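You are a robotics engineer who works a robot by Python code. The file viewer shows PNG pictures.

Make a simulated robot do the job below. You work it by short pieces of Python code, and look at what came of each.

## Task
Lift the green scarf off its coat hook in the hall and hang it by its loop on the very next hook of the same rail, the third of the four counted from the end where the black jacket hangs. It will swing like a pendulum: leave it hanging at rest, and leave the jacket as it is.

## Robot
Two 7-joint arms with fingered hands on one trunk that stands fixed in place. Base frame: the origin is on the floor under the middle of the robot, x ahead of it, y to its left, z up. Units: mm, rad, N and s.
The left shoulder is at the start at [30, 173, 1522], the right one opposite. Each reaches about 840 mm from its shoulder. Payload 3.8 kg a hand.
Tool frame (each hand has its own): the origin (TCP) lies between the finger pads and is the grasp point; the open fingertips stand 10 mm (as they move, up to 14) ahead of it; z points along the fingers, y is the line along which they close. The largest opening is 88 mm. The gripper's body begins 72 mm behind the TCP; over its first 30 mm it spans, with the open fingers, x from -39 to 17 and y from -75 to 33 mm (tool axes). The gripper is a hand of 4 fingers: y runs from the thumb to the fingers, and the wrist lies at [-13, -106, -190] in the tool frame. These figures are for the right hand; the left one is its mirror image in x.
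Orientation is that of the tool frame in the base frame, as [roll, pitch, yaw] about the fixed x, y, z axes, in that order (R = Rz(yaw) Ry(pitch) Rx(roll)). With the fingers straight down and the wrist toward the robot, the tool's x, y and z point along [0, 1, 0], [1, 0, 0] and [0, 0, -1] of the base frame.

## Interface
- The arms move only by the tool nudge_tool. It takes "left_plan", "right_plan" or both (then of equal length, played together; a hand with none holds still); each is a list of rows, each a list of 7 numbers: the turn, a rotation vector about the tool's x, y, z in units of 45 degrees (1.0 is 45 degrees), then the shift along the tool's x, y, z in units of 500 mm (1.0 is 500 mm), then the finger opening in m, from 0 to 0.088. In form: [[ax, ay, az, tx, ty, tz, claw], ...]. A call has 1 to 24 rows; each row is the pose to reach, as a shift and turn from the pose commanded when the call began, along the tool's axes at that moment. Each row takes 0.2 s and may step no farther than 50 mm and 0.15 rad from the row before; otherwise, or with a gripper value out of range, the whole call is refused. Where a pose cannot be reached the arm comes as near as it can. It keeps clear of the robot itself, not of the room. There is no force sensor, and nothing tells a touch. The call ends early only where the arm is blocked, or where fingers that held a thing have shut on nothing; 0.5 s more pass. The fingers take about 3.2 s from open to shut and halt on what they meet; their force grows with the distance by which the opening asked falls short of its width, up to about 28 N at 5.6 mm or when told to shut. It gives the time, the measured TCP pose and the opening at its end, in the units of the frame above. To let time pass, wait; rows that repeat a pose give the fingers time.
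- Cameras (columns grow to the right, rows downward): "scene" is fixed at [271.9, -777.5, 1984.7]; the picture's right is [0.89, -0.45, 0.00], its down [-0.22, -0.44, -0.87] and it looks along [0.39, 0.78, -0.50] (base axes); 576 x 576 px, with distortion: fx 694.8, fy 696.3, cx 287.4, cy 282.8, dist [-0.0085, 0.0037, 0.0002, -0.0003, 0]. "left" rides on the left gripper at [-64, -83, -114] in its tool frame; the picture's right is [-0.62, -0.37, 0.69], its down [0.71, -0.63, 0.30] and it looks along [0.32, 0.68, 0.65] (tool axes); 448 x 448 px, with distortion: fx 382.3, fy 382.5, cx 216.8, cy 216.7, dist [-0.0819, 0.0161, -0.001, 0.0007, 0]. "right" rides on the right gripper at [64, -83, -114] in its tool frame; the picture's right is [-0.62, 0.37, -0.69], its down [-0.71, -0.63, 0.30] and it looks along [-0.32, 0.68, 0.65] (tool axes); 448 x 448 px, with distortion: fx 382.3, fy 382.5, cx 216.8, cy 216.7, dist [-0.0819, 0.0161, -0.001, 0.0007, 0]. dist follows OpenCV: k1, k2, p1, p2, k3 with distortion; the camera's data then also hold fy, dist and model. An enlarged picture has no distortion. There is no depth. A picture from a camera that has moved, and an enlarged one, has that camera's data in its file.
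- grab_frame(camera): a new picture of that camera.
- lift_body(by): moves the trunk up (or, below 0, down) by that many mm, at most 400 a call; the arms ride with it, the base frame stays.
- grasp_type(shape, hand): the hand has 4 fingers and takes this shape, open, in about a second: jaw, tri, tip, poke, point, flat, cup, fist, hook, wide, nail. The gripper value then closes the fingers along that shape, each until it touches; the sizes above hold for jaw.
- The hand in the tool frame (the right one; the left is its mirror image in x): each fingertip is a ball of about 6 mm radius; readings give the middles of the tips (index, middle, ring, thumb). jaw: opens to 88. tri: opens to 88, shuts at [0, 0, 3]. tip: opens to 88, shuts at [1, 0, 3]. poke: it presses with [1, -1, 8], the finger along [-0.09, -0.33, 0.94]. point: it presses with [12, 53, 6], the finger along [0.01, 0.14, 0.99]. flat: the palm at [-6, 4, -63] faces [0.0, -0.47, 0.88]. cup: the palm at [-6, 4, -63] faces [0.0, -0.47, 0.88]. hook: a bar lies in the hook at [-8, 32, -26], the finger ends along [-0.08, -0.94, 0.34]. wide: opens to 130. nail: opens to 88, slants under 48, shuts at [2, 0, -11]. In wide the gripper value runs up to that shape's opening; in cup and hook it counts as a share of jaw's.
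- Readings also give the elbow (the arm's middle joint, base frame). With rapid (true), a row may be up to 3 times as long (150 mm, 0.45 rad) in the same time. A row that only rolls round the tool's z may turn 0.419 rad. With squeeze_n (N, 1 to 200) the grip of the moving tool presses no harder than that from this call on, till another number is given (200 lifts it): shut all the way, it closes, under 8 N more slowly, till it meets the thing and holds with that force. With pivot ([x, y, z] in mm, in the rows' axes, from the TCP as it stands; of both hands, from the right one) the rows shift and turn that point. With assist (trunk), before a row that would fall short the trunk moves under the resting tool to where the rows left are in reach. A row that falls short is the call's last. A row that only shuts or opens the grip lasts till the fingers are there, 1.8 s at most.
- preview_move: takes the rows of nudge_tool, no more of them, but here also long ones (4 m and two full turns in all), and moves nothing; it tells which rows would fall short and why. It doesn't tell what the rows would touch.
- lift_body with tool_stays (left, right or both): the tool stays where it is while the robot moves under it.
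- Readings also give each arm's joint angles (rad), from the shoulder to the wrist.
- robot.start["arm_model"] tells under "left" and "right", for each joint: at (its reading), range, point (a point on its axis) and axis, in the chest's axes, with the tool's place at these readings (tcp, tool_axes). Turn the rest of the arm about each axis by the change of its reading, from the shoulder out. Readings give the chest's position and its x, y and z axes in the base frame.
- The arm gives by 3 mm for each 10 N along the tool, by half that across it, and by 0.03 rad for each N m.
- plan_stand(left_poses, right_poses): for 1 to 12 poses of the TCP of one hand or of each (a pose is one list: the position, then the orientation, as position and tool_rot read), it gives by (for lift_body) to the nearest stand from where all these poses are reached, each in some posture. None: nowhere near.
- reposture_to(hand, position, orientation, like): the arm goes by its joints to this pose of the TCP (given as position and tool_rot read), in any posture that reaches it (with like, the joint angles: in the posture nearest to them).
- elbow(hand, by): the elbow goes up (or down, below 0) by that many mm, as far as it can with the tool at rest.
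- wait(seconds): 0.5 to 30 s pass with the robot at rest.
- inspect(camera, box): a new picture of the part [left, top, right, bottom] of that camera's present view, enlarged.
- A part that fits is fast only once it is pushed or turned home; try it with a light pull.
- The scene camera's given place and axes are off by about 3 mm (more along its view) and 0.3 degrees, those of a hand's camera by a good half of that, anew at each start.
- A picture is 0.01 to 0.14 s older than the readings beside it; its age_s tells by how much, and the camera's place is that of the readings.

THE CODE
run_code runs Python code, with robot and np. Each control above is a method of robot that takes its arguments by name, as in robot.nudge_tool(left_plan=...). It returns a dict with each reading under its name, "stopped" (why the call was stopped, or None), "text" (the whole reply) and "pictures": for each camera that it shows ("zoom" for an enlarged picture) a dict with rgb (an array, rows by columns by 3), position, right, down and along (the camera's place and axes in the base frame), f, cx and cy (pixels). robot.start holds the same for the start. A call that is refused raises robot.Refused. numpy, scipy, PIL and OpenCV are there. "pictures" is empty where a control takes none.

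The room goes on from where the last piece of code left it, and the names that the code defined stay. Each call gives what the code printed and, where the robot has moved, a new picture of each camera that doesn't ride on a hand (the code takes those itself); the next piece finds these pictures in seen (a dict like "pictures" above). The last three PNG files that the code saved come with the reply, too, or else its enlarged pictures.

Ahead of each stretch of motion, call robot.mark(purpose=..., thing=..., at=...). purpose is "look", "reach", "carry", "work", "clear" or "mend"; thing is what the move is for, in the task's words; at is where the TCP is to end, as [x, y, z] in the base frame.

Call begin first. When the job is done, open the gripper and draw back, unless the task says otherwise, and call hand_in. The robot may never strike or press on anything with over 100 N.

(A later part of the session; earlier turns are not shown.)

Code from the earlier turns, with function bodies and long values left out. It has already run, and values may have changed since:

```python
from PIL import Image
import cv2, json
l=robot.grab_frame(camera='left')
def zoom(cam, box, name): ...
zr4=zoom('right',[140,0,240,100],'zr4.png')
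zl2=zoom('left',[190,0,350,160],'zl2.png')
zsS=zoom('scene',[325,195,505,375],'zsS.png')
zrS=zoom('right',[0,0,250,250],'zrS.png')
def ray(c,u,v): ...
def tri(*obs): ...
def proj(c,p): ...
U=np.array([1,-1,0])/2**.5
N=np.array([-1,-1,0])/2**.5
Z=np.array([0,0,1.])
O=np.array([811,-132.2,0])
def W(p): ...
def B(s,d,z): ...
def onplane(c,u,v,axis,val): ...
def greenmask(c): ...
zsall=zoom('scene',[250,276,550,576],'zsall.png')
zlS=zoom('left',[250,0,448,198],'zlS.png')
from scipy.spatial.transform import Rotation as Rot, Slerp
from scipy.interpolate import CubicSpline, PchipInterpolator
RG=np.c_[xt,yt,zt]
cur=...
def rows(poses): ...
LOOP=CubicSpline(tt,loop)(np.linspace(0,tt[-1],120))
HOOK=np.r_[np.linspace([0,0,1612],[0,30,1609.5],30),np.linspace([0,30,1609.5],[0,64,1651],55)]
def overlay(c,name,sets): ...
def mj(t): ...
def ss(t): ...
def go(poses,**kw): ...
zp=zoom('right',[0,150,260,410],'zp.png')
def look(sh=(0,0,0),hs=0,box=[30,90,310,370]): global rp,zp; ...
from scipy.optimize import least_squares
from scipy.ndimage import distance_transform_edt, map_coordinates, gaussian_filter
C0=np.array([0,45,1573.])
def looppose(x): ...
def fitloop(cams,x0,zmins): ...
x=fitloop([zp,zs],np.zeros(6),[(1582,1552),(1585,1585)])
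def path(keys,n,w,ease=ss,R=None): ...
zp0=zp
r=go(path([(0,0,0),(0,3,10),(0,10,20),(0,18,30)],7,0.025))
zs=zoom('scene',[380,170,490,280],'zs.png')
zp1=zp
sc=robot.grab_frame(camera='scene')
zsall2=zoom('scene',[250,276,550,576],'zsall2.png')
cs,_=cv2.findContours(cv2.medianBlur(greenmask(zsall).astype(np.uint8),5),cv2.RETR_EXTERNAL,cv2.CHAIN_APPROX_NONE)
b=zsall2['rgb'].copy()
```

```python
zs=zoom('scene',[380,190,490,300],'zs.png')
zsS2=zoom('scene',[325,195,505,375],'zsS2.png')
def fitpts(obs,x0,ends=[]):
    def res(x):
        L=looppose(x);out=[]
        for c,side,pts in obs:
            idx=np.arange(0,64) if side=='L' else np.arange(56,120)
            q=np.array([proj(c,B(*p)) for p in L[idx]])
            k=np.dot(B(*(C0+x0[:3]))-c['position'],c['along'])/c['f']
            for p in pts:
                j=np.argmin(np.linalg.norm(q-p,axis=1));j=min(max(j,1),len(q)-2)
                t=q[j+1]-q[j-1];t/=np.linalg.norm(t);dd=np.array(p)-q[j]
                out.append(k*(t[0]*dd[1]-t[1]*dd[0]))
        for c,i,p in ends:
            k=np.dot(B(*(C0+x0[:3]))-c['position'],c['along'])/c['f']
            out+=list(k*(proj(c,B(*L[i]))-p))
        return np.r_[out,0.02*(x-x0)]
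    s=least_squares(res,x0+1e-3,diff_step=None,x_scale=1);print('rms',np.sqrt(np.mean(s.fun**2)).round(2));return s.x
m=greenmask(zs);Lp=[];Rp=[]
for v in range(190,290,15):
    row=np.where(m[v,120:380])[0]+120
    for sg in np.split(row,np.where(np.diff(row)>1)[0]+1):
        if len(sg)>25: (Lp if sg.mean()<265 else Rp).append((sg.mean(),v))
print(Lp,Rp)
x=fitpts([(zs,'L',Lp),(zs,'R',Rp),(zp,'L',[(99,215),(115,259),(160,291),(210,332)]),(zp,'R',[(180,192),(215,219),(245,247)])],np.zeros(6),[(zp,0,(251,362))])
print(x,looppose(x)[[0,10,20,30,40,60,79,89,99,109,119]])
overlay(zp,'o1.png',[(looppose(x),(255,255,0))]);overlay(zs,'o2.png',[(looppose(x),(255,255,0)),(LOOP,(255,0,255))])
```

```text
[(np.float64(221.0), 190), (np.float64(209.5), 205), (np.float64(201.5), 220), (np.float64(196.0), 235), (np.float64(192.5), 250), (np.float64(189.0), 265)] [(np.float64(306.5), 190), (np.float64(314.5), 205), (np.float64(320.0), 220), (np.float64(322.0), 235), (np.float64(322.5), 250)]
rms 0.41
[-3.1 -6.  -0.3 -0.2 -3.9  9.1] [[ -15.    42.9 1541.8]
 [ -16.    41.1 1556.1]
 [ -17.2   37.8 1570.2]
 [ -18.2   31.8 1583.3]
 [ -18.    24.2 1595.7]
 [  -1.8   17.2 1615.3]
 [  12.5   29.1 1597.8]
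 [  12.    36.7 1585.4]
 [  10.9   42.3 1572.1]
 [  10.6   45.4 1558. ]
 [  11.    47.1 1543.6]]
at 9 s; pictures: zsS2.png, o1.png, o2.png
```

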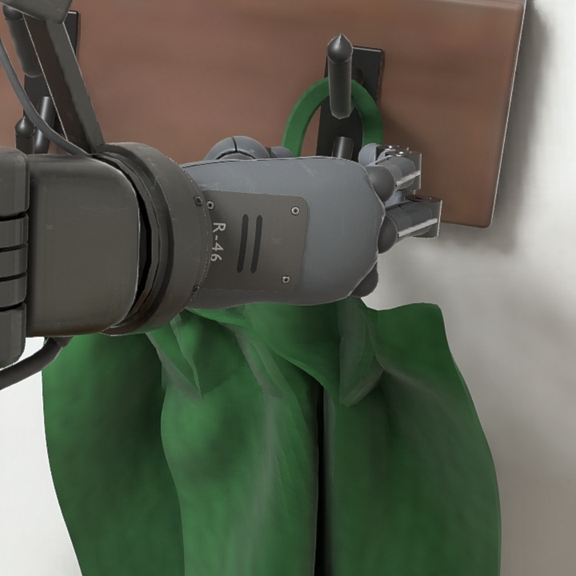

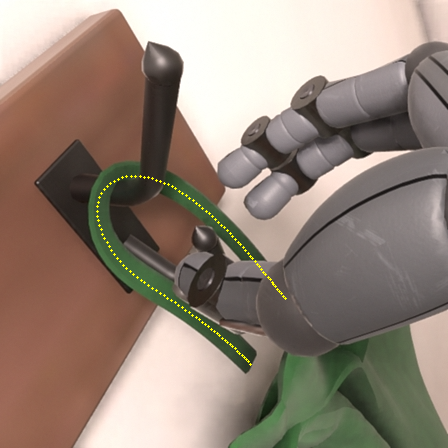

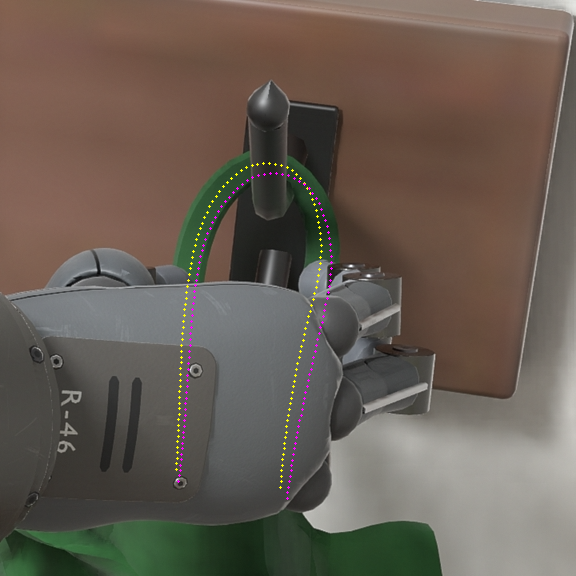

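```python
def intool(c,u,v,xv,p=None,R=None):
    p=cur['p'] if p is None else p;R=cur['R'] if R is None else R
    o,d=ray(c,u,v);o=R.T@(o-p);d=R.T@d;t=(xv-o[0])/d[0];return o+t*d
for n,u,v,xv in [('idx tip',237,168,7.1),('idx dip disc',255,130,14),('idx pip disc',309,93,16),('thumb ip disc',205,279,9),('thumb ip disc',205,279,12),('thumb mcp',295,305,3)]:
    print(n,intool(zp,u,v,xv))
zf=zoom('right',[130,170,310,350],'zf.png')
tips=[W(cur['p']+cur['R']@np.array(t)) for t in r['right_fingertips']]
overlay(zf,'zf.png',[(tips,(0,255,255))])
zs_=zoom('scene',[380,220,476,316],'zs_.png')
overlay(zs_,'zs_.png',[(tips,(0,255,255))])
zlh=zoom('scene',[20,40,170,190],'zlh.png')
```

```text
idx tip [ 7.1 18.7  2.3]
idx dip disc [14.  24.5 -9.3]
idx pip disc [ 16.   27.9 -31.6]
thumb ip disc [  9.  -28.5 -17.2]
thumb ip disc [ 12.  -31.5 -22.5]
thumb mcp [  3.  -33.8 -42.9]
at 9 s; pictures: zf.png, zs_.png, zlh.png
```

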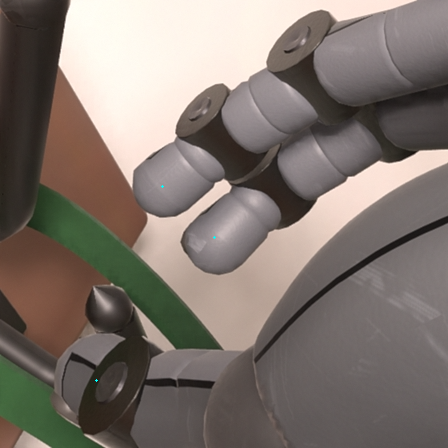

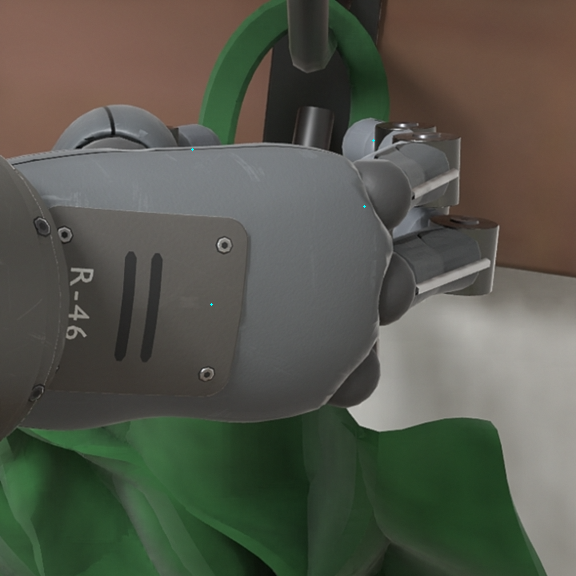

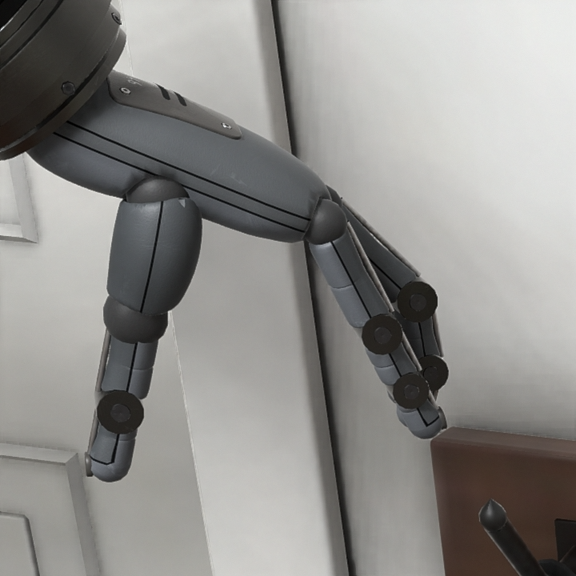

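```python
s0=robot.start['pictures']['scene']; l0=l['pictures']['left']
def projv(c,P):
    d=P-c['position'];w=d@c['along'];x=d@c['right']/w;y=d@c['down']/w
    if 'dist' in c:
        k1,k2,p1,p2,k3=c['dist'];r2=x*x+y*y;s=1+k1*r2+k2*r2*r2
        x,y=x*s+2*p1*x*y+p2*(r2+2*x*x),y*s+p1*(r2+2*y*y)+2*p2*x*y
    return c['cx']+c['f']*x,c['cy']+c.get('fy',c['f'])*y
S,D=np.meshgrid(np.arange(-150,150,2.),np.arange(-40,160,2.))
tiles=[]
for z in [1540,1520,1480,1400,1300,1200,1100,1050,1000,900,800,700]:
    P=O+S[...,None]*U+D[...,None]*N+z*Z
    im=np.zeros(S.shape+(3,),np.uint8)
    for k,c in enumerate([s0,zrS,l0]):
        a=c['rgb'].astype(int);m=(a[...,1]>a[...,0]+3)&(a[...,1]>a[...,2]+3)&(a[...,0]<110)
        u,v=projv(c,P);ok=(u>=0)&(v>=0)&(u<m.shape[1]-1)&(v<m.shape[0]-1)
        im[...,k]=np.where(ok,255*m[np.clip(v,0,m.shape[0]-1).astype(int),np.clip(u,0,m.shape[1]-1).astype(int)],90)
    im[20,:]=128;im[45,::3]=128;im[:,75]=128
    im=cv2.resize(im,None,fx=2,fy=2,interpolation=0);cv2.putText(im,str(z),(5,190),0,.6,(255,255,255),1);im[:,-2:]=255;im[-2:]=255
    tiles.append(im)
Image.fromarray(np.vstack([np.hstack(tiles[i:i+3]) for i in range(0,12,3)])).save('hull.png')
for uv in [(150,375),(190,386),(215,389),(240,385),(253,372),(245,355),(230,342)]:
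    print(onplane(zl2,*uv,0,-250.6))
```

```text
[-250.6    1.  1582.5]
[-250.6    9.2 1569.7]
[-250.6   16.1 1564. ]
[-250.6   26.1 1562.5]
[-250.6   35.6 1568.1]
[-250.6   39.8 1578.6]
[-250.6   40.3 1587.6]
at 9 s; pictures: hull.png
```

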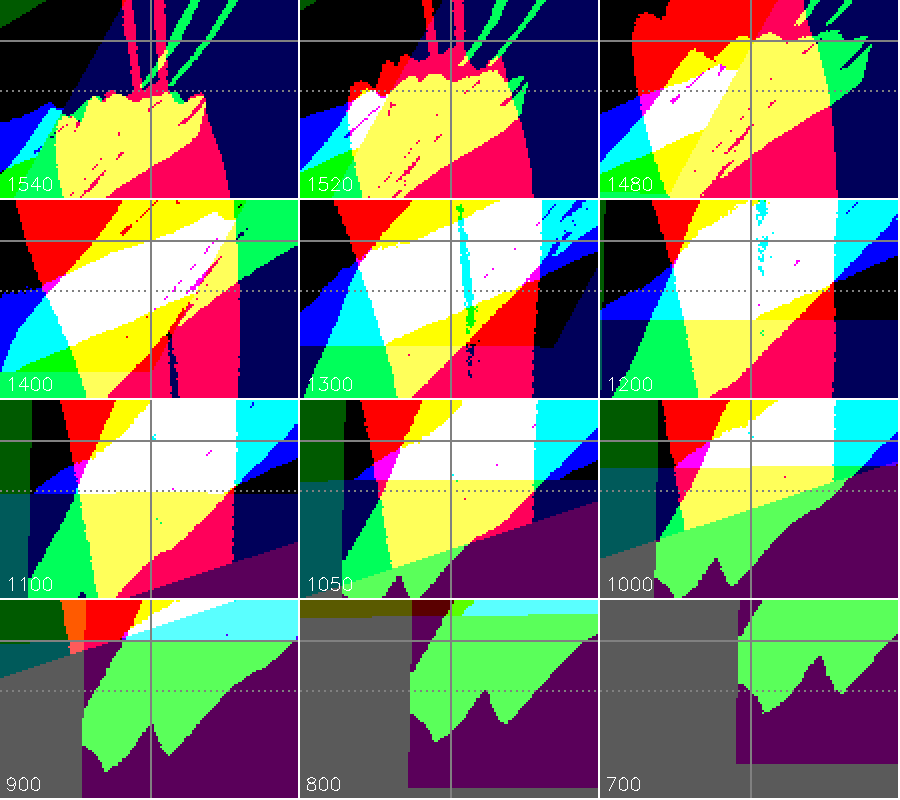

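```python
zpb=zoom('right',[30,120,350,440],'zpb.png')
print('moved px',(greenmask(zpb)^greenmask(zp)).sum(), greenmask(zp).sum())
a=zsS['rgb'][270:576];b=zsS2['rgb'][270:576]
Image.fromarray(np.clip(np.vstack([a,b]).astype(float)*1.7,0,255).astype(np.uint8)).resize((864,918)).save('cmp.png')
g0=cv2.GaussianBlur(zsS['rgb'][...,1],(3,3),0);g1=cv2.GaussianBlur(zsS2['rgb'][...,1],(3,3),0)
for (u,v) in [(445,316),(345,408),(195,400),(315,398),(158,425),(280,395)]:
    t=g0[v-16:v+16,u-16:u+16];res_=cv2.matchTemplate(g1[v-40:v+40,u-40:u+40],t,cv2.TM_CCOEFF_NORMED);_,mx,_,loc=cv2.minMaxLoc(res_);print((u,v),np.array(loc)-24,round(mx,2))
zb=zoom('right',[150,300,298,448],'zb.png')
F=np.array([[-73.6,69.6,1532.1],[-48.6,72,1531.4],[-40.3,57.7,1544.8],[-56.9,54.7,1539.2],[50.7,55.2,1541.4],[17.7,67.5,1496.6]])
Fx=(F-C0)@Rot.from_rotvec(np.radians(x[3:])).as_matrix().T+C0+x[:3]
overlay(zb,'zb.png',[(F,(255,0,255)),(Fx,(255,255,0)),(LOOP,(255,0,255)),(looppose(x),(255,255,0))])
print([proj(zsS,B(*p))-proj(zsS,B(*q)) for p,q in zip(Fx,F)])
```

```text
moved px 1052 21231
(445, 316) [-9 -8] 0.99
(345, 408) [ 0 -1] 0.81
(195, 400) [  4 -10] 0.98
(315, 398) [ 1 -5] 0.95
(158, 425) [ 10 -12] 0.99
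(280, 395) [-2 -9] 0.91
[array([  1.6, -10.5]), array([ -3. , -10.1]), array([-1. , -8.7]), array([ 3.3, -8.8]), array([-8.1, -5.7]), array([-2.8, -6.8])]
at 9 s; pictures: zpb.png, cmp.png, zb.png
```

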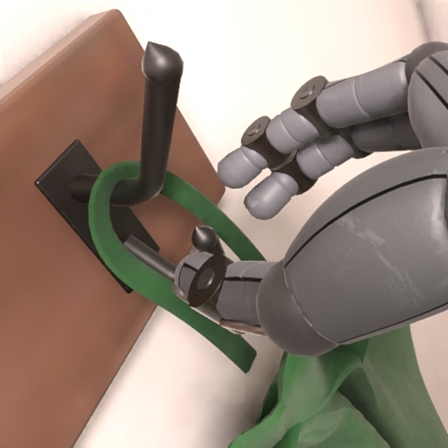

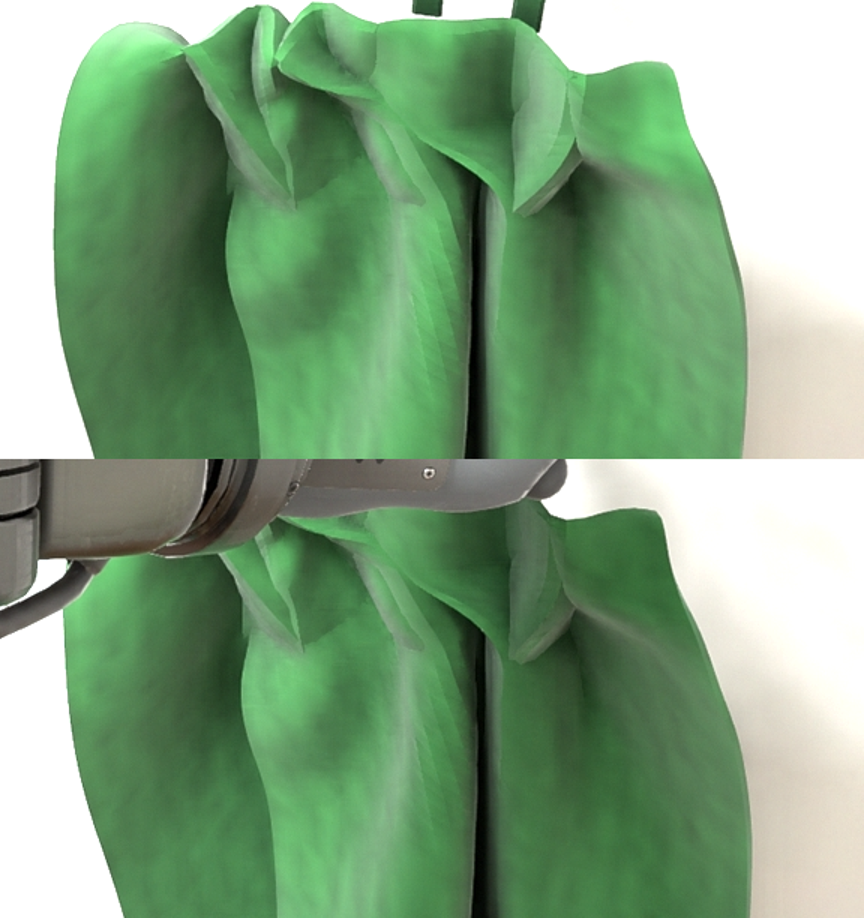

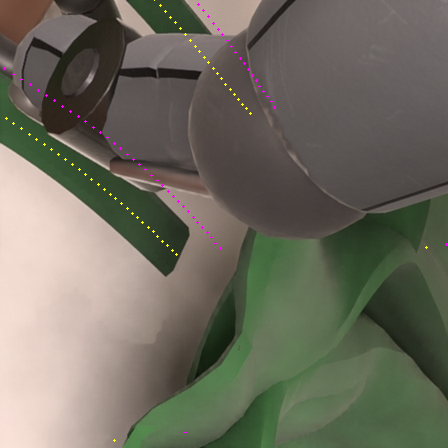

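```python
G2=np.array([-3.2,31.5,1570.])
robot.mark(purpose='mend',thing="green scarf's loop",at=[float(v) for v in B(*G2)])
R2=Rot.from_euler('z',-5,degrees=True).as_matrix()@RG
w0=W(cur['p']);sl=Slerp([0,1],Rot.from_matrix([cur['R'],R2]))
pts=[w0+[0,0.3,-1],w0+[-.5,.8,-4],w0+[-1.2,.8,-8],w0+[-2,0,-13],(-4.2,54,1579.5),(-4.4,48,1575.5),(-4,41,1573),(-3.5,35,1571),G2]
ws=[.030,.036,.042,.048,.054,.056,.056,.056,.052]
poses=[(B(*p),sl(min(1,(i+1)/6)).as_matrix(),w) for i,(p,w) in enumerate(zip(pts,ws))]+[(B(*G2),R2,0.015)]*2
r=go(poses,squeeze_n=20)
look((-3,-6,0))
zs=zoom('scene',[380,190,490,300],'zs.png')
```

```text
t 12.7 W [  -3.2   30.6 1569.8] cmd [  -3.2   31.5 1570. ] roterr [-0. -0.  0.] w 25.4
[[7.1, 17.1, 2.9], [-7.0, 16.9, 2.0], [-21.9, -4.2, -51.8], [0.3, -23.1, 3.6]] [0.185, 0.869, 0.401, 1.185, 0.665, -0.323, 0.119] [294.7, -270.6, 1681.7]
at 13 s; pictures: scene, zp.png, o1.png, zs.png
```

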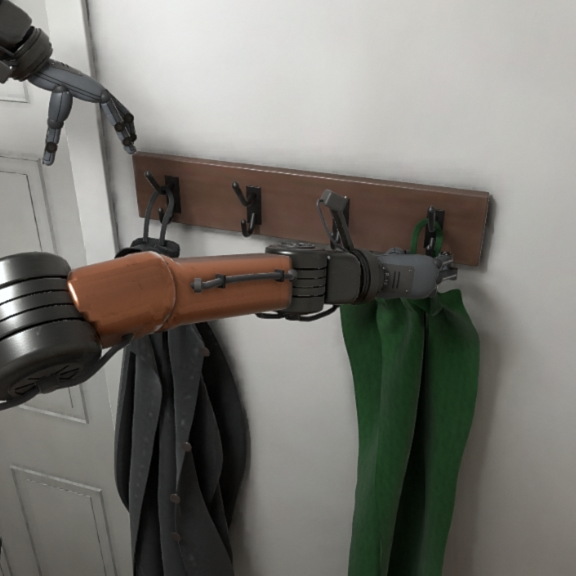

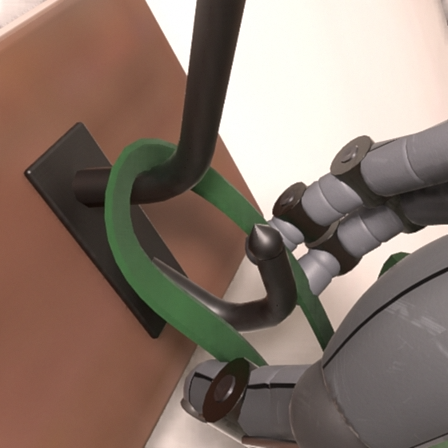

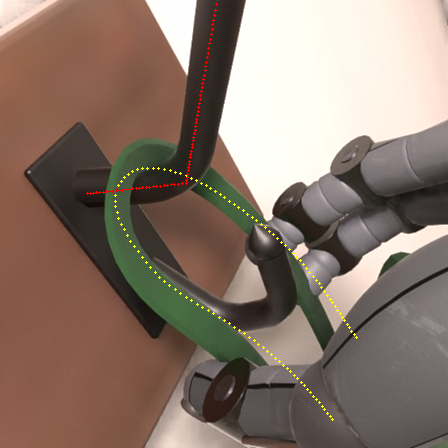

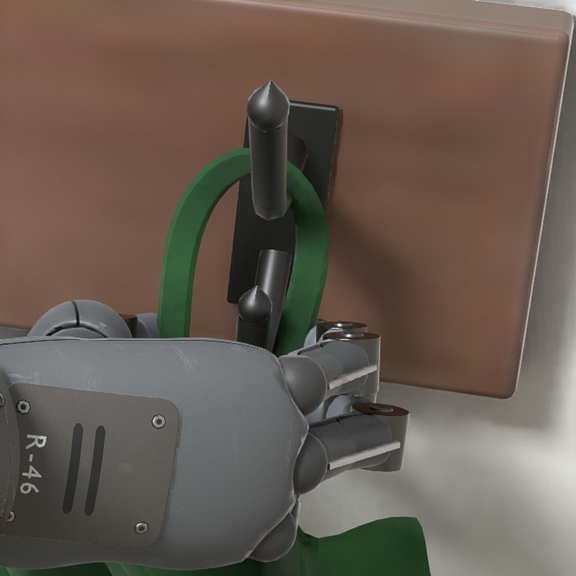

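```python
def scenepts(zs,vs,split,lo=120,hi=380):
    m=greenmask(zs);Lp=[];Rp=[]
    for v in vs:
        row=np.where(m[v,lo:hi])[0]+lo
        for sg in np.split(row,np.where(np.diff(row)>1)[0]+1):
            if len(sg)>25: (Lp if sg.mean()<split else Rp).append((sg.mean(),v))
    return Lp,Rp
Lp,Rp=scenepts(zs,range(190,325,15),255)
x2=fitpts([(zs,'L',Lp+[(240,164)]),(zs,'R',Rp),(zp,'L',[(118,205),(135,263),(175,308),(225,345)]),(zp,'R',[(215,187),(245,214),(305,295),(322,332)])],x)
print(x2)
def toolpts(x,idx):
    Rm=Rot.from_euler('xyz',r['right_tool_rot']).as_matrix()
    return np.array([Rm.T@(B(*p)-r['right_position']) for p in looppose(x)[idx]])
idx=[0,10,20,30,40,60,79,89,99,109,119]
print(np.c_[looppose(x2)[idx],toolpts(x2,idx)])
overlay(zp,'o1.png',[(looppose(x2),(255,255,0))]);overlay(zs,'o2.png',[(looppose(x2),(255,255,0)),(LOOP,(255,0,255))])
zf=zoom('right',[120,190,290,360],'zf.png')
```

```text
rms 0.28
[-6.3 -9.6 -0.9 -9.8 -0.3  7.7]
[[ -19.7   34.4 1541.6  -28.5  -16.1    3.2]
 [ -20.    35.1 1556.1  -14.8  -16.3   -1.7]
 [ -20.6   34.3 1570.6   -0.8  -17.    -5.1]
 [ -21.1   30.6 1584.5   13.6  -17.8   -5.8]
 [ -20.4   25.2 1598.    28.1  -17.7   -4.5]
 [  -3.3   21.1 1617.8   48.7   -1.    -4.9]
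 [  10.3   29.4 1597.8   27.5   13.3   -5.9]
 [   9.3   34.7 1584.3   13.    12.8   -7.1]
 [   7.7   38.1 1570.4   -1.3   11.5   -6.4]
 [   6.7   38.7 1555.9  -15.4   10.6   -2.8]
 [   6.5   37.9 1541.5  -29.    10.3    2.1]]
at 13 s; pictures: o1.png, o2.png, zf.png
```

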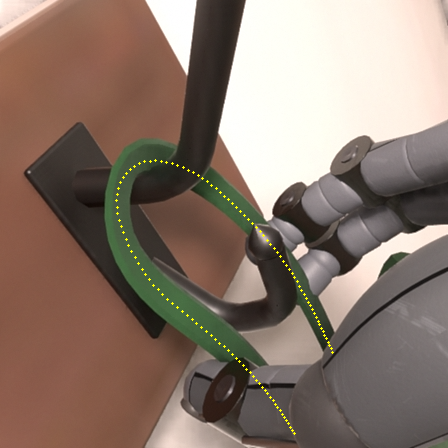

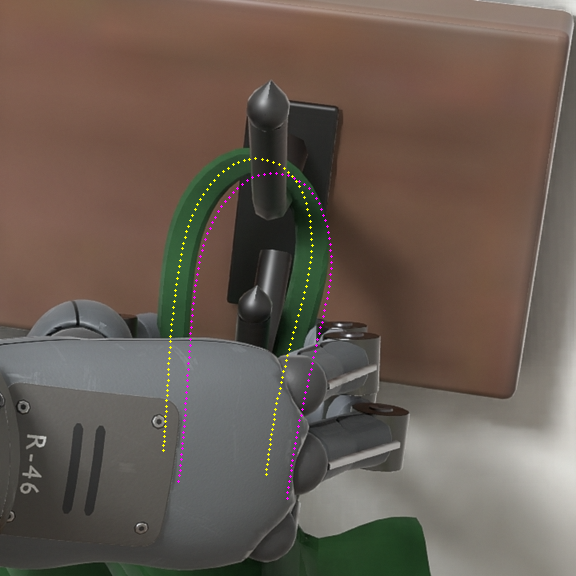

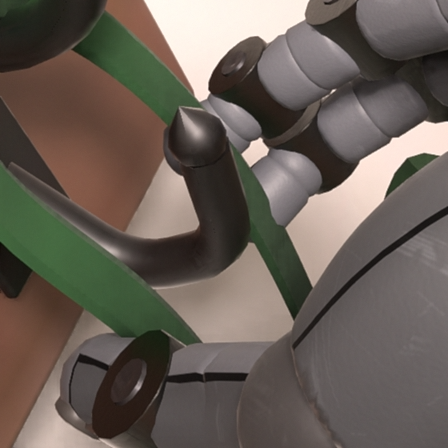

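```python
robot.mark(purpose='carry',thing='green scarf',at=[float(v) for v in B(-123,36,1570)])
def wpath(keys,n,w,R1,ease=ss,rfrac=1.0):
    K=np.array([W(cur['p'])]+[np.array(k,float) for k in keys]); t=np.r_[0,np.cumsum(np.linalg.norm(np.diff(K,axis=0),axis=1))]
    f=PchipInterpolator(t/t[-1],K); sl=Slerp([0,1],Rot.from_matrix([cur['R'],R1]))
    return [(B(*f(ease(i/n))),sl(min(1,ease(i/n)/rfrac)).as_matrix(),w) for i in range(1,n+1)]
zpg=zp
r=go(wpath([G2+[2.5,6,8],G2+[5,16,21]],7,0.015,RG))
look((0,6,20))
zs=zoom('scene',[380,180,490,290],'zs.png')
cs,_=cv2.findContours(cv2.medianBlur(greenmask(zpg).astype(np.uint8),5),cv2.RETR_LIST,cv2.CHAIN_APPROX_NONE)
b=zp['rgb'].copy();cv2.drawContours(b,cs,-1,(255,0,0),1);Image.fromarray(b).save('o1.png')
```

```text
t 14.4 W [  -0.1   37.2 1582.8] cmd [   1.8   47.5 1591. ] roterr [ 0.4 -0.5  0.5] w 22.8
[[7.0, 18.1, 3.3], [-8.5, 17.1, 3.1], [-20.7, -3.2, -54.9], [-2.5, -24.1, 1.9]] [0.223, 0.829, 0.403, 1.173, 0.658, -0.168, 0.105] [284.4, -283.4, 1687.2]
at 14 s; pictures: scene, zp.png, zs.png, o1.png
```

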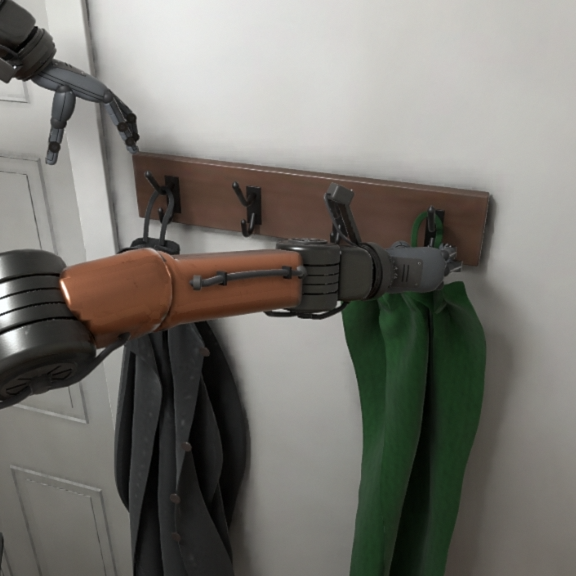

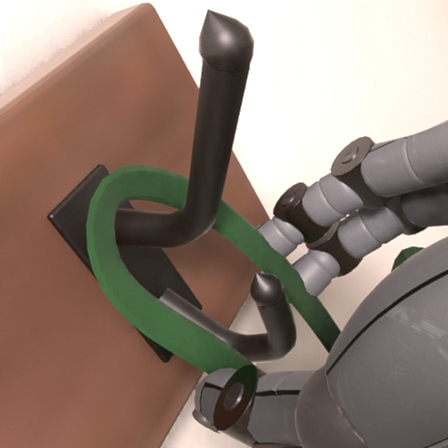

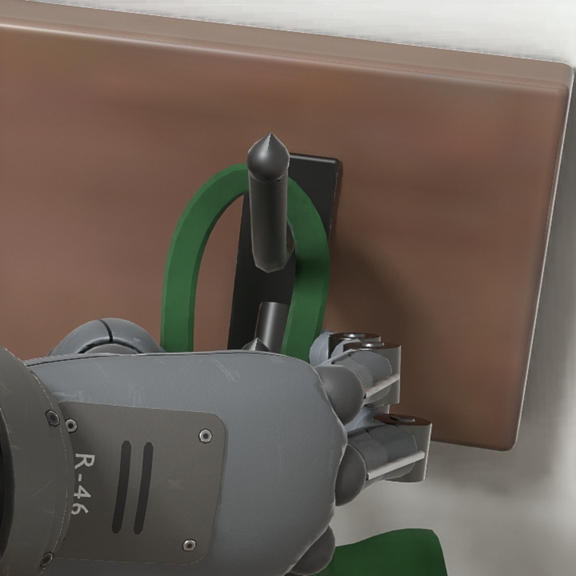

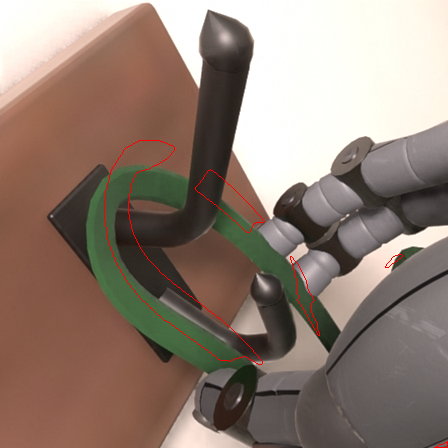

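```python
print(r['text'])
r3=r;zp3=zp;zs3_=zs
Lp,Rp=scenepts(zs,range(205,340,15),255)
x3=fitpts([(zs,'L',Lp+[(238,180)]),(zs,'R',Rp),(zp,'L',[(102,232),(123,291),(165,332),(205,358)]),(zp,'R',[(170,187),(230,222),(270,258),(305,301),(325,330)])],x2)
print(x3);print(np.c_[looppose(x3)[idx],toolpts(x3,idx)])
overlay(zp,'o1.png',[(looppose(x3),(255,255,0)),(HOOK,(255,0,0))])
zsS3=zoom('scene',[325,195,505,375],'zsS3.png')
zlS3=zoom('left',[250,0,448,198],'zlS3.png')
zr3=zoom('right',[0,100,348,448],'zr3.png')
```

```text
time: 14.4
left_position: [428.6, 65.4, 1699.9]
left_tool_rot: [-3.138, 0.001, 1.572]
left_width: 87.6
left_shape: jaw
left_fingertips: [[-4.9, 49.0, 2.0], [9.5, 49.8, 3.5], [23.2, 50.9, 0.3], [0.7, -50.1, 1.6]]
left_joint angles: [-0.653, 0.086, -0.003, 1.621, -0.693, 1.145, 0.731]
left_elbow: [79.4, 246.9, 1833.7]
right_position: [784.6, -158.4, 1582.8]
right_tool_rot: [-3.106, -1.266, 0.756]
right_width: 22.8
right_shape: tri
right_fingertips: [[7.0, 18.1, 3.3], [-8.5, 17.1, 3.1], [-20.7, -3.2, -54.9], [-2.5, -24.1, 1.9]]
right_joint angles: [0.223, 0.829, 0.403, 1.173, 0.658, -0.168, 0.105]
right_elbow: [284.4, -283.4, 1687.2]
right joints allow a turn about the tool's z of: [0.0, -0.873]
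trunk travel left (down, up): [-529.0, 61.0]
chest position: [4.8, 1.7, 1521.4]
chest axes: [[1.0, 0.0006, -0.0029], [-0.0006, 1.0, -0.0014], [0.0029, 0.0014, 1.0]]
rms 0.31
[-5.8 -7.5  9.1 -3.9 -4.7  8.6]
[[ -17.2   39.5 1550.8  -31.4  -16.7    7.5]
 [ -18.4   38.6 1565.2  -17.4  -18.1    4.1]
 [ -20.    36.2 1579.4   -3.1  -19.8    2.1]
 [ -21.2   31.1 1592.9   11.3  -21.2    3. ]
 [ -21.3   24.2 1605.7   25.5  -21.4    5.7]
 [  -5.5   18.3 1626.    46.9   -5.7    5.1]
 [   9.2   29.  1608.    26.6    9.1    0.2]
 [   9.    35.7 1595.2   12.3    9.    -2.4]
 [   8.2   40.6 1581.6   -2.1    8.4   -2.9]
 [   8.2   42.7 1567.3  -16.4    8.4   -0.7]
 [   8.9   43.6 1552.8  -30.4    9.3    2.9]]
at 14 s; pictures: zsS3.png, zlS3.png, zr3.png
```

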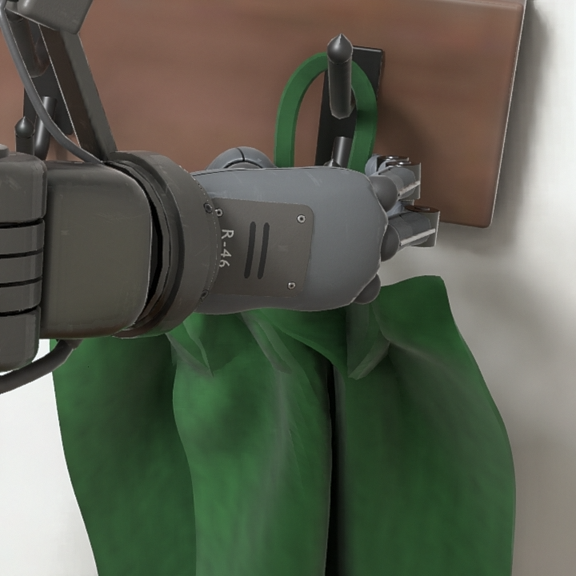

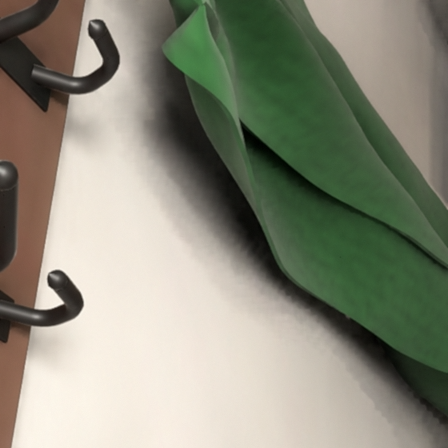

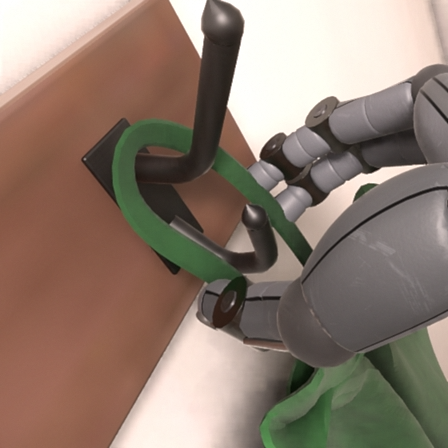

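```python
robot.mark(purpose='mend',thing='green scarf',at=[float(v) for v in B(1.5,42,1577)])
def RP(deg,yaw=0):
    t=np.radians(deg);z=-N*np.cos(t)-Z*np.sin(t)
    return Rot.from_euler('z',yaw,degrees=True).as_matrix()@np.c_[np.cross(U,z),U,z]
r=go([(B(0.5,42,1584),RP(17),.015),(B(0.5,39.5,1579),RP(17),.015),(B(1,40.5,1577),RP(18),.015),(B(1.5,42,1577),RP(19),.015)])
print(r['chest position'])
def cmpgrip():
    cs,_=cv2.findContours(cv2.medianBlur(greenmask(zpg).astype(np.uint8),5),cv2.RETR_LIST,cv2.CHAIN_APPROX_NONE)
    b=zp['rgb'].copy();cv2.drawContours(b,cs,-1,(255,0,0),1);Image.fromarray(b).save('o1.png')
look()
zs=zoom('scene',[380,180,490,290],'zs.png');cmpgrip()
```

```text
STOPPED stopped in row 4 (right hand): the held thing left the tool; the commanded pose is now the measured one
t 15.6 W [   3.4   44.7 1576.8] cmd [   1.5   42.  1577. ] roterr [-0.3  0.3  0.2] w 13.1
[[8.9, 14.2, 4.7], [-7.3, 14.1, 3.1], [-21.0, -5.3, -46.1], [0.3, -14.2, 2.5]] [0.197, 0.833, 0.349, 1.159, 0.684, -0.161, 0.091] [288.2, -275.1, 1693.2]
[1.0, -2.6, 1521.7]
at 16 s; pictures: scene, zp.png, zs.png, o1.png
```

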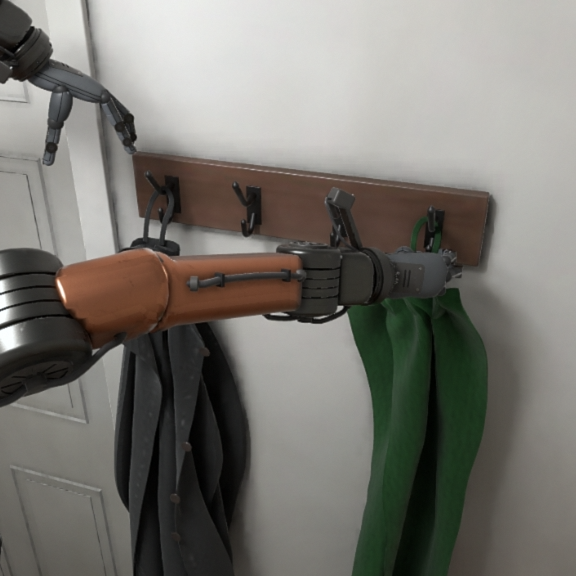

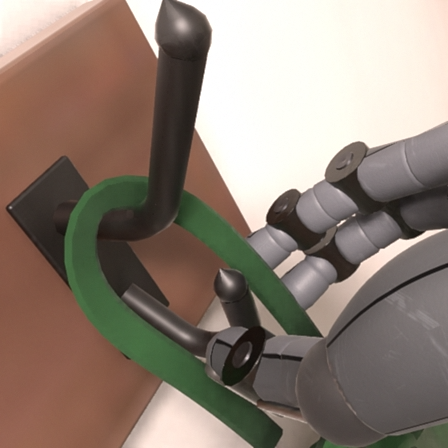

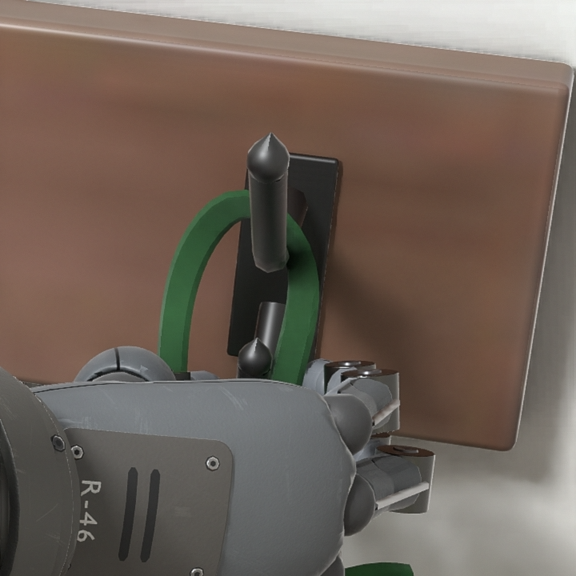

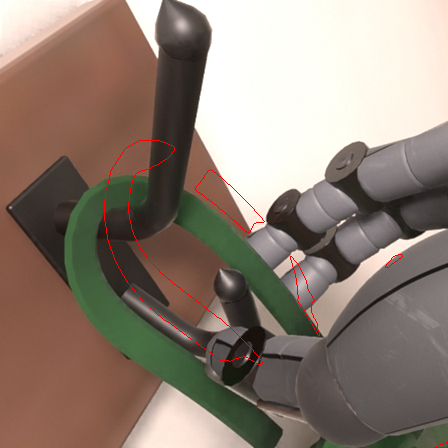

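```python
cur['p']=np.array(r['right_position'],float);cur['R']=Rot.from_euler('xyz',r['right_tool_rot']).as_matrix()
print(r['text'])
r4=r;zp4=zp;zs4_=zs
def tipsW(r):
    Rm=Rot.from_euler('xyz',r['right_tool_rot']).as_matrix()
    return np.array([W(np.array(r['right_position'])+Rm@np.array(t)) for t in r['right_fingertips']])
Lp,Rp=scenepts(zs,range(235,365,15),255)
x4=fitpts([(zs,'L',Lp+[(238,203)]),(zs,'R',Rp),(zp,'L',[(81,245),(100,313),(150,357),(205,392)]),(zp,'R',[(135,192),(200,213),(240,247),(275,291),(300,325)])],x3,[(zp,0,(276,441))])
print(x4);print(np.c_[looppose(x4)[idx],toolpts(x4,idx)]);print(tipsW(r4),tipsW(r3))
Jk=np.array([[0,1,1583],[0,9.2,1570.5],[0,16.1,1564.7],[0,26.1,1563.2],[0,35.6,1568.8],[0,39.8,1579.3],[0,40.5,1589]]);J=CubicSpline(np.arange(7),Jk)(np.linspace(0,6,50))
overlay(zp,'o1.png',[(looppose(x4),(255,255,0)),(HOOK,(255,0,0)),(J,(255,0,0)),(tipsW(r4),(0,255,255))])
overlay(zp3,'o2.png',[(looppose(x3),(255,255,0)),(HOOK,(255,0,0)),(J,(255,0,0)),(tipsW(r3),(0,255,255))])
zsall4=zoom('scene',[250,276,550,576],'zsall4.png')
```

```text
time: 15.6
left_position: [426.6, 61.8, 1700.9]
left_tool_rot: [-3.14, 0.0, 1.572]
left_width: 87.6
left_shape: jaw
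left_fingertips: [[-4.9, 49.0, 2.0], [9.5, 49.8, 3.5], [23.2, 50.9, 0.3], [0.7, -50.1, 1.6]]
left_joint angles: [-0.653, 0.084, -0.005, 1.623, -0.693, 1.145, 0.731]
left_elbow: [79.4, 246.9, 1833.7]
right_position: [781.8, -166.2, 1576.8]
right_tool_rot: [-3.134, -1.244, 0.772]
right_width: 13.1
right_shape: tri
right_fingertips: [[8.9, 14.2, 4.7], [-7.3, 14.1, 3.1], [-21.0, -5.3, -46.1], [0.3, -14.2, 2.5]]
right_joint angles: [0.197, 0.833, 0.349, 1.159, 0.684, -0.161, 0.091]
right_elbow: [288.2, -275.1, 1693.2]
right joints allow a turn about the tool's z of: [0.0, -0.873]
trunk travel left (down, up): [-529.0, 61.0]
chest position: [1.0, -2.6, 1521.7]
chest axes: [[1.0, -0.0003, -0.0008], [0.0003, 1.0, 0.0008], [0.0008, -0.0008, 1.0]]
stopped in row 4 (right hand): the held thing left the tool; the commanded pose is now the measured one
rms 0.56
[-5.9 -2.3  3.8 -5.8 -9.1 17.4]
[[ -14.9   42.1 1544.8  -29.6  -18.2   12.6]
 [ -17.1   41.5 1559.1  -15.8  -20.5    8.6]
 [ -19.4   39.2 1573.2   -1.7  -22.8    6.2]
 [ -20.9   34.3 1586.7   12.6  -24.4    6.5]
 [ -21.    27.9 1599.7   27.   -24.5    8.4]
 [  -6.    25.  1621.4   48.5   -9.7    4.2]
 [   8.3   37.4 1604.1   28.2    4.7   -1.8]
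 [   8.    43.7 1591.    13.8    4.6   -3.6]
 [   7.6   47.9 1577.2   -0.6    4.2   -3.2]
 [   8.3   49.7 1562.9  -14.8    5.    -0.2]
 [  10.    50.2 1548.5  -28.5    6.7    3.9]]
[[  17.7   37.5 1583.7]
 [  17.5   44.2 1568.9]
 [  -2.2   95.1 1571.7]
 [ -10.8   42.1 1576.3]] [[  18.    31.9 1588.3]
 [  16.9   36.7 1573.6]
 [  -3.1   95.8 1579.6]
 [ -24.3   36.2 1580.1]]
at 16 s; pictures: o1.png, o2.png, zsall4.png
```

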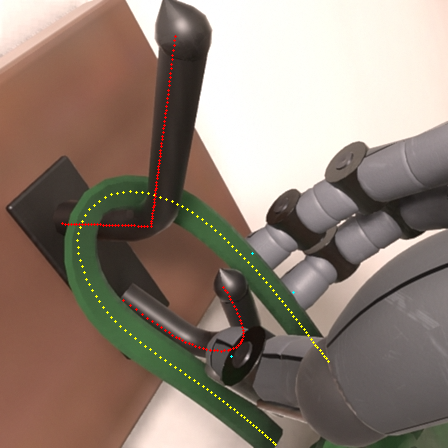

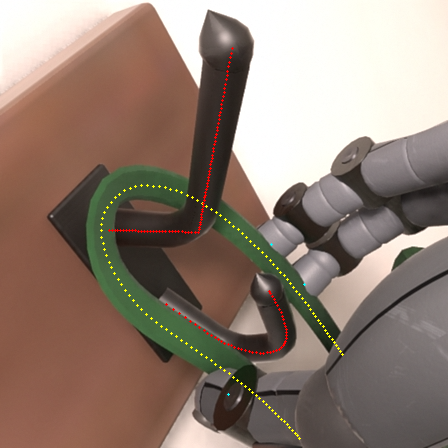

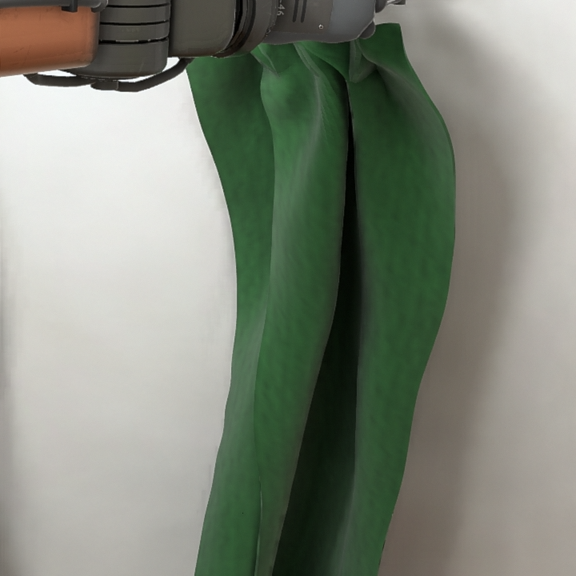

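```python
r0=robot.start
R0r=Rot.from_euler('xyz',r0['right_tool_rot']).as_matrix()
camoff=R0r.T@(zr4['position']-r0['right_position']);camR=R0r.T@np.c_[zr4['right'],zr4['down'],zr4['along']]
def tcp_from(c):
    R=np.c_[c['right'],c['down'],c['along']]@camR.T
    return W(c['position']-R@camoff)
for nme,c in [('0',zp0),('1',zp1),('1b',zpb),('g',zpg),('3',zp3),('3b',zr3),('4',zp4),('now',robot.grab_frame(camera='right')['pictures']['right'])]:
    print(nme,tcp_from(c))
print(l0['position'],zlS3['position'],robot.grab_frame(camera='left')['pictures']['left']['position'])
zl4=zoom('left',[200,0,448,248],'zl4.png')
zr4b=zoom('right',[0,100,348,448],'zr4b.png')
zsS4=zoom('scene',[325,195,505,375],'zsS4.png')
```

```text
0 [  -0.3   43.2 1574.1]
1 [  -1.1   56.3 1596.7]
1b [  -1.1   56.3 1596.7]
g [  -2.5   32.3 1569.7]
3 [  -1.2   36.5 1583.3]
3b [  -1.2   36.5 1583.3]
4 [   3.8   44.7 1576.8]
now [   3.8   44.7 1576.8]
[ 342.    -0.8 1815.6] [ 346.6    0.7 1813.9] [ 343.    -2.8 1814.9]
at 16 s; pictures: zl4.png, zr4b.png, zsS4.png
```

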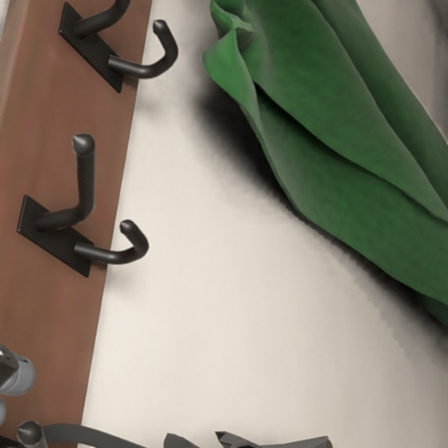

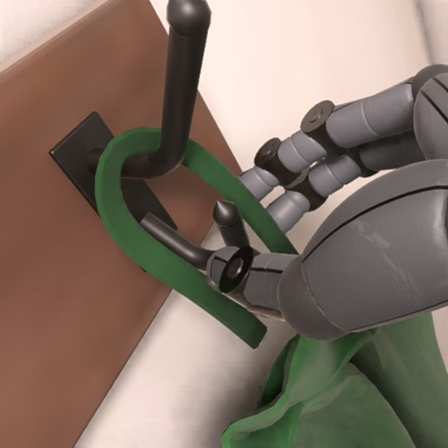

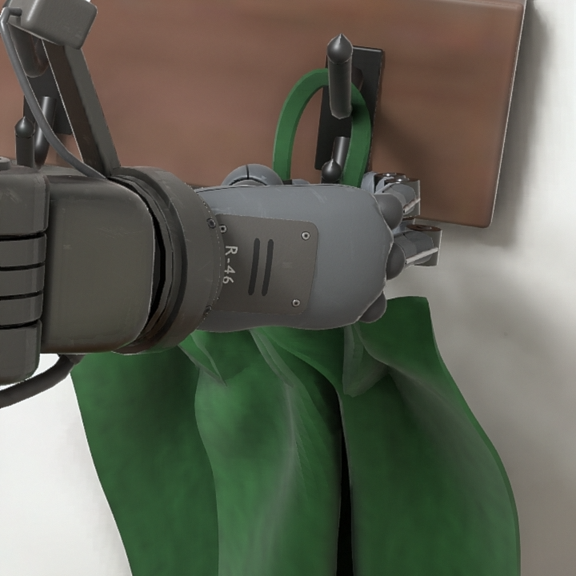

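```python
robot.mark(purpose='mend',thing="green scarf's loop",at=[float(v) for v in B(0.5,61,1589)])
r=go([(B(4,46,1577),RP(19),.019),(B(4,51,1579),RP(20),.022),(B(3.5,56,1582),RP(21.5),.027),(B(2.5,59,1585),RP(23),.034),(B(1.5,60.5,1587),RP(24.5),.041),(B(1,61,1588.5),RP(25.5),.048),(B(.5,61,1589),RP(26),.055)])
r=robot.wait(seconds=2.0);print(r['time'],W(r['right_position']),r['right_width'],r['right_fingertips'],r['chest position'])
look(box=[30,120,350,440])
zs=zoom('scene',[380,180,490,290],'zs.png')
```

```text
t 17.5 W [   0.1   60.2 1590.5] cmd [   0.5   61.  1589. ] roterr [ 0.2  0.1 -0.2] w 53.4
[[7.0, 32.4, 3.0], [-7.2, 32.9, 4.1], [-21.0, -5.3, -46.1], [-0.3, -34.4, 2.8]] [-0.106, 0.754, -0.197, 1.154, 0.908, 0.058, 0.131] [273.9, -225.1, 1724.5]
19.5 [  -0.5   60.2 1591. ] 53.4 [[7.0, 32.4, 3.0], [-7.2, 32.9, 4.1], [-21.0, -5.3, -46.1], [-0.3, -34.4, 2.8]] [0.4, -1.2, 1522.3]
at 20 s; pictures: scene, zp.png, o1.png, zs.png
```

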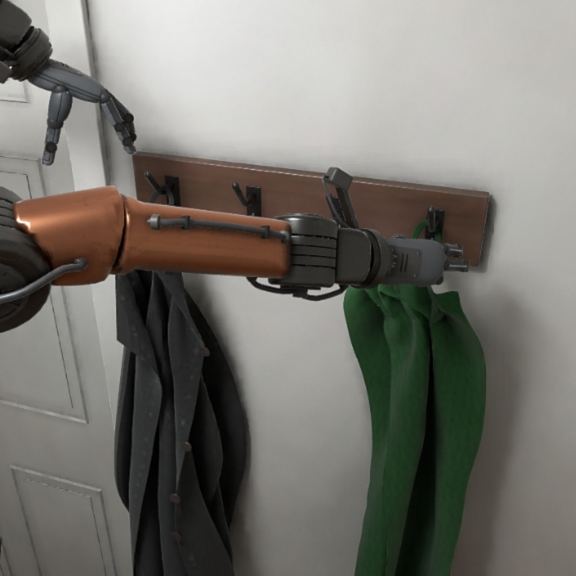

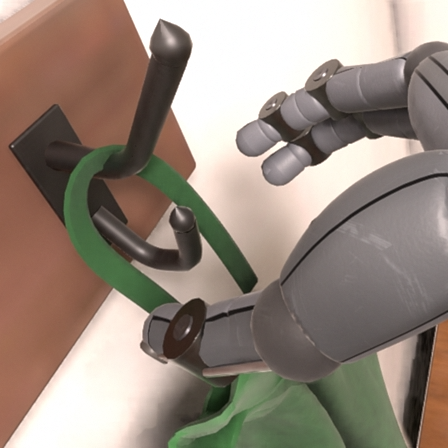

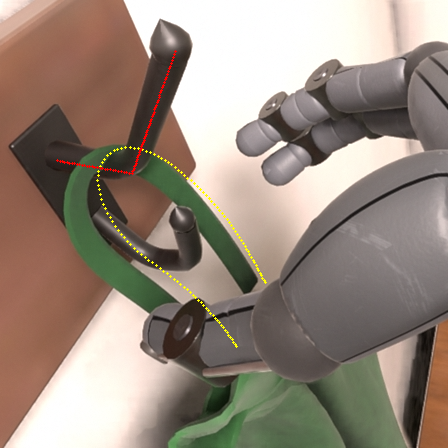

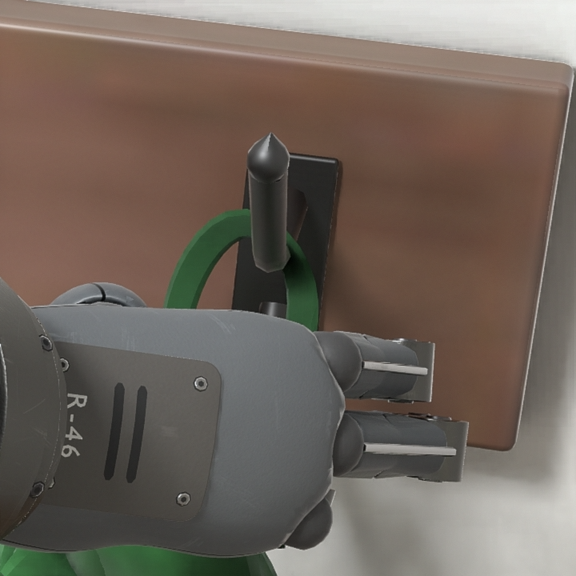

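```python
r5=r;zp5=zp
Lp,Rp=scenepts(zs,range(245,310,12),255)
x5=fitpts([(zs,'L',Lp+[(238,223)]),(zs,'R',Rp),(zp,'L',[(76,200),(90,247),(125,278),(160,302)]),(zp,'R',[(110,157),(155,172),(185,197),(215,234),(240,267)])],x4,[(zp,119,(252,285))])
print(x5);print(np.c_[looppose(x5)[idx],toolpts(x5,idx)]);print(tipsW(r5))
overlay(zp,'o1.png',[(looppose(x5),(255,255,0)),(HOOK,(255,0,0)),(J,(255,0,0)),(tipsW(r5),(0,255,255))])
zsall5=zoom('scene',[250,276,550,576],'zsall5.png')
cs,_=cv2.findContours(cv2.medianBlur(greenmask(zsall).astype(np.uint8),5),cv2.RETR_EXTERNAL,cv2.CHAIN_APPROX_NONE)
b=zsall5['rgb'].copy();cv2.drawContours(b,cs,-1,(255,0,0),1);Image.fromarray(b).save('zsall5.png')
zlS5=zoom('left',[250,0,448,198],'zlS5.png')
cs,_=cv2.findContours(cv2.medianBlur(greenmask(zlS).astype(np.uint8),5),cv2.RETR_EXTERNAL,cv2.CHAIN_APPROX_NONE)
b=zlS5['rgb'].copy();cv2.drawContours(b,cs,-1,(255,0,0),1);Image.fromarray(b).save('zlS5.png')
```

```text
rms 0.35
[-5.  -5.7 -1.8 -4.7 -8.6 13.8]
[[ -14.3   40.  1539.2  -37.8  -13.8   40.8]
 [ -16.5   39.2 1553.5  -24.5  -15.9   35.3]
 [ -18.8   36.8 1567.6  -10.8  -18.2   31.4]
 [ -20.5   31.7 1581.     3.5  -19.8   30.1]
 [ -20.8   25.  1593.9   18.   -20.2   30.5]
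 [  -5.9   20.7 1615.4   39.2   -5.2   24.9]
 [   8.9   32.5 1598.2   18.5    9.6   21.7]
 [   9.    39.1 1585.3    4.     9.6   21.4]
 [   8.7   43.7 1571.6  -10.3    9.3   23.2]
 [   9.4   45.7 1557.3  -24.1   10.    27.7]
 [  11.    46.5 1542.9  -37.3   11.5   33.3]]
[[  31.9   54.3 1596. ]
 [  32.4   59.5 1582.8]
 [  -5.5  110.8 1592.2]
 [ -34.9   58.  1589.5]]
at 20 s; pictures: o1.png, zsall5.png, zlS5.png
```

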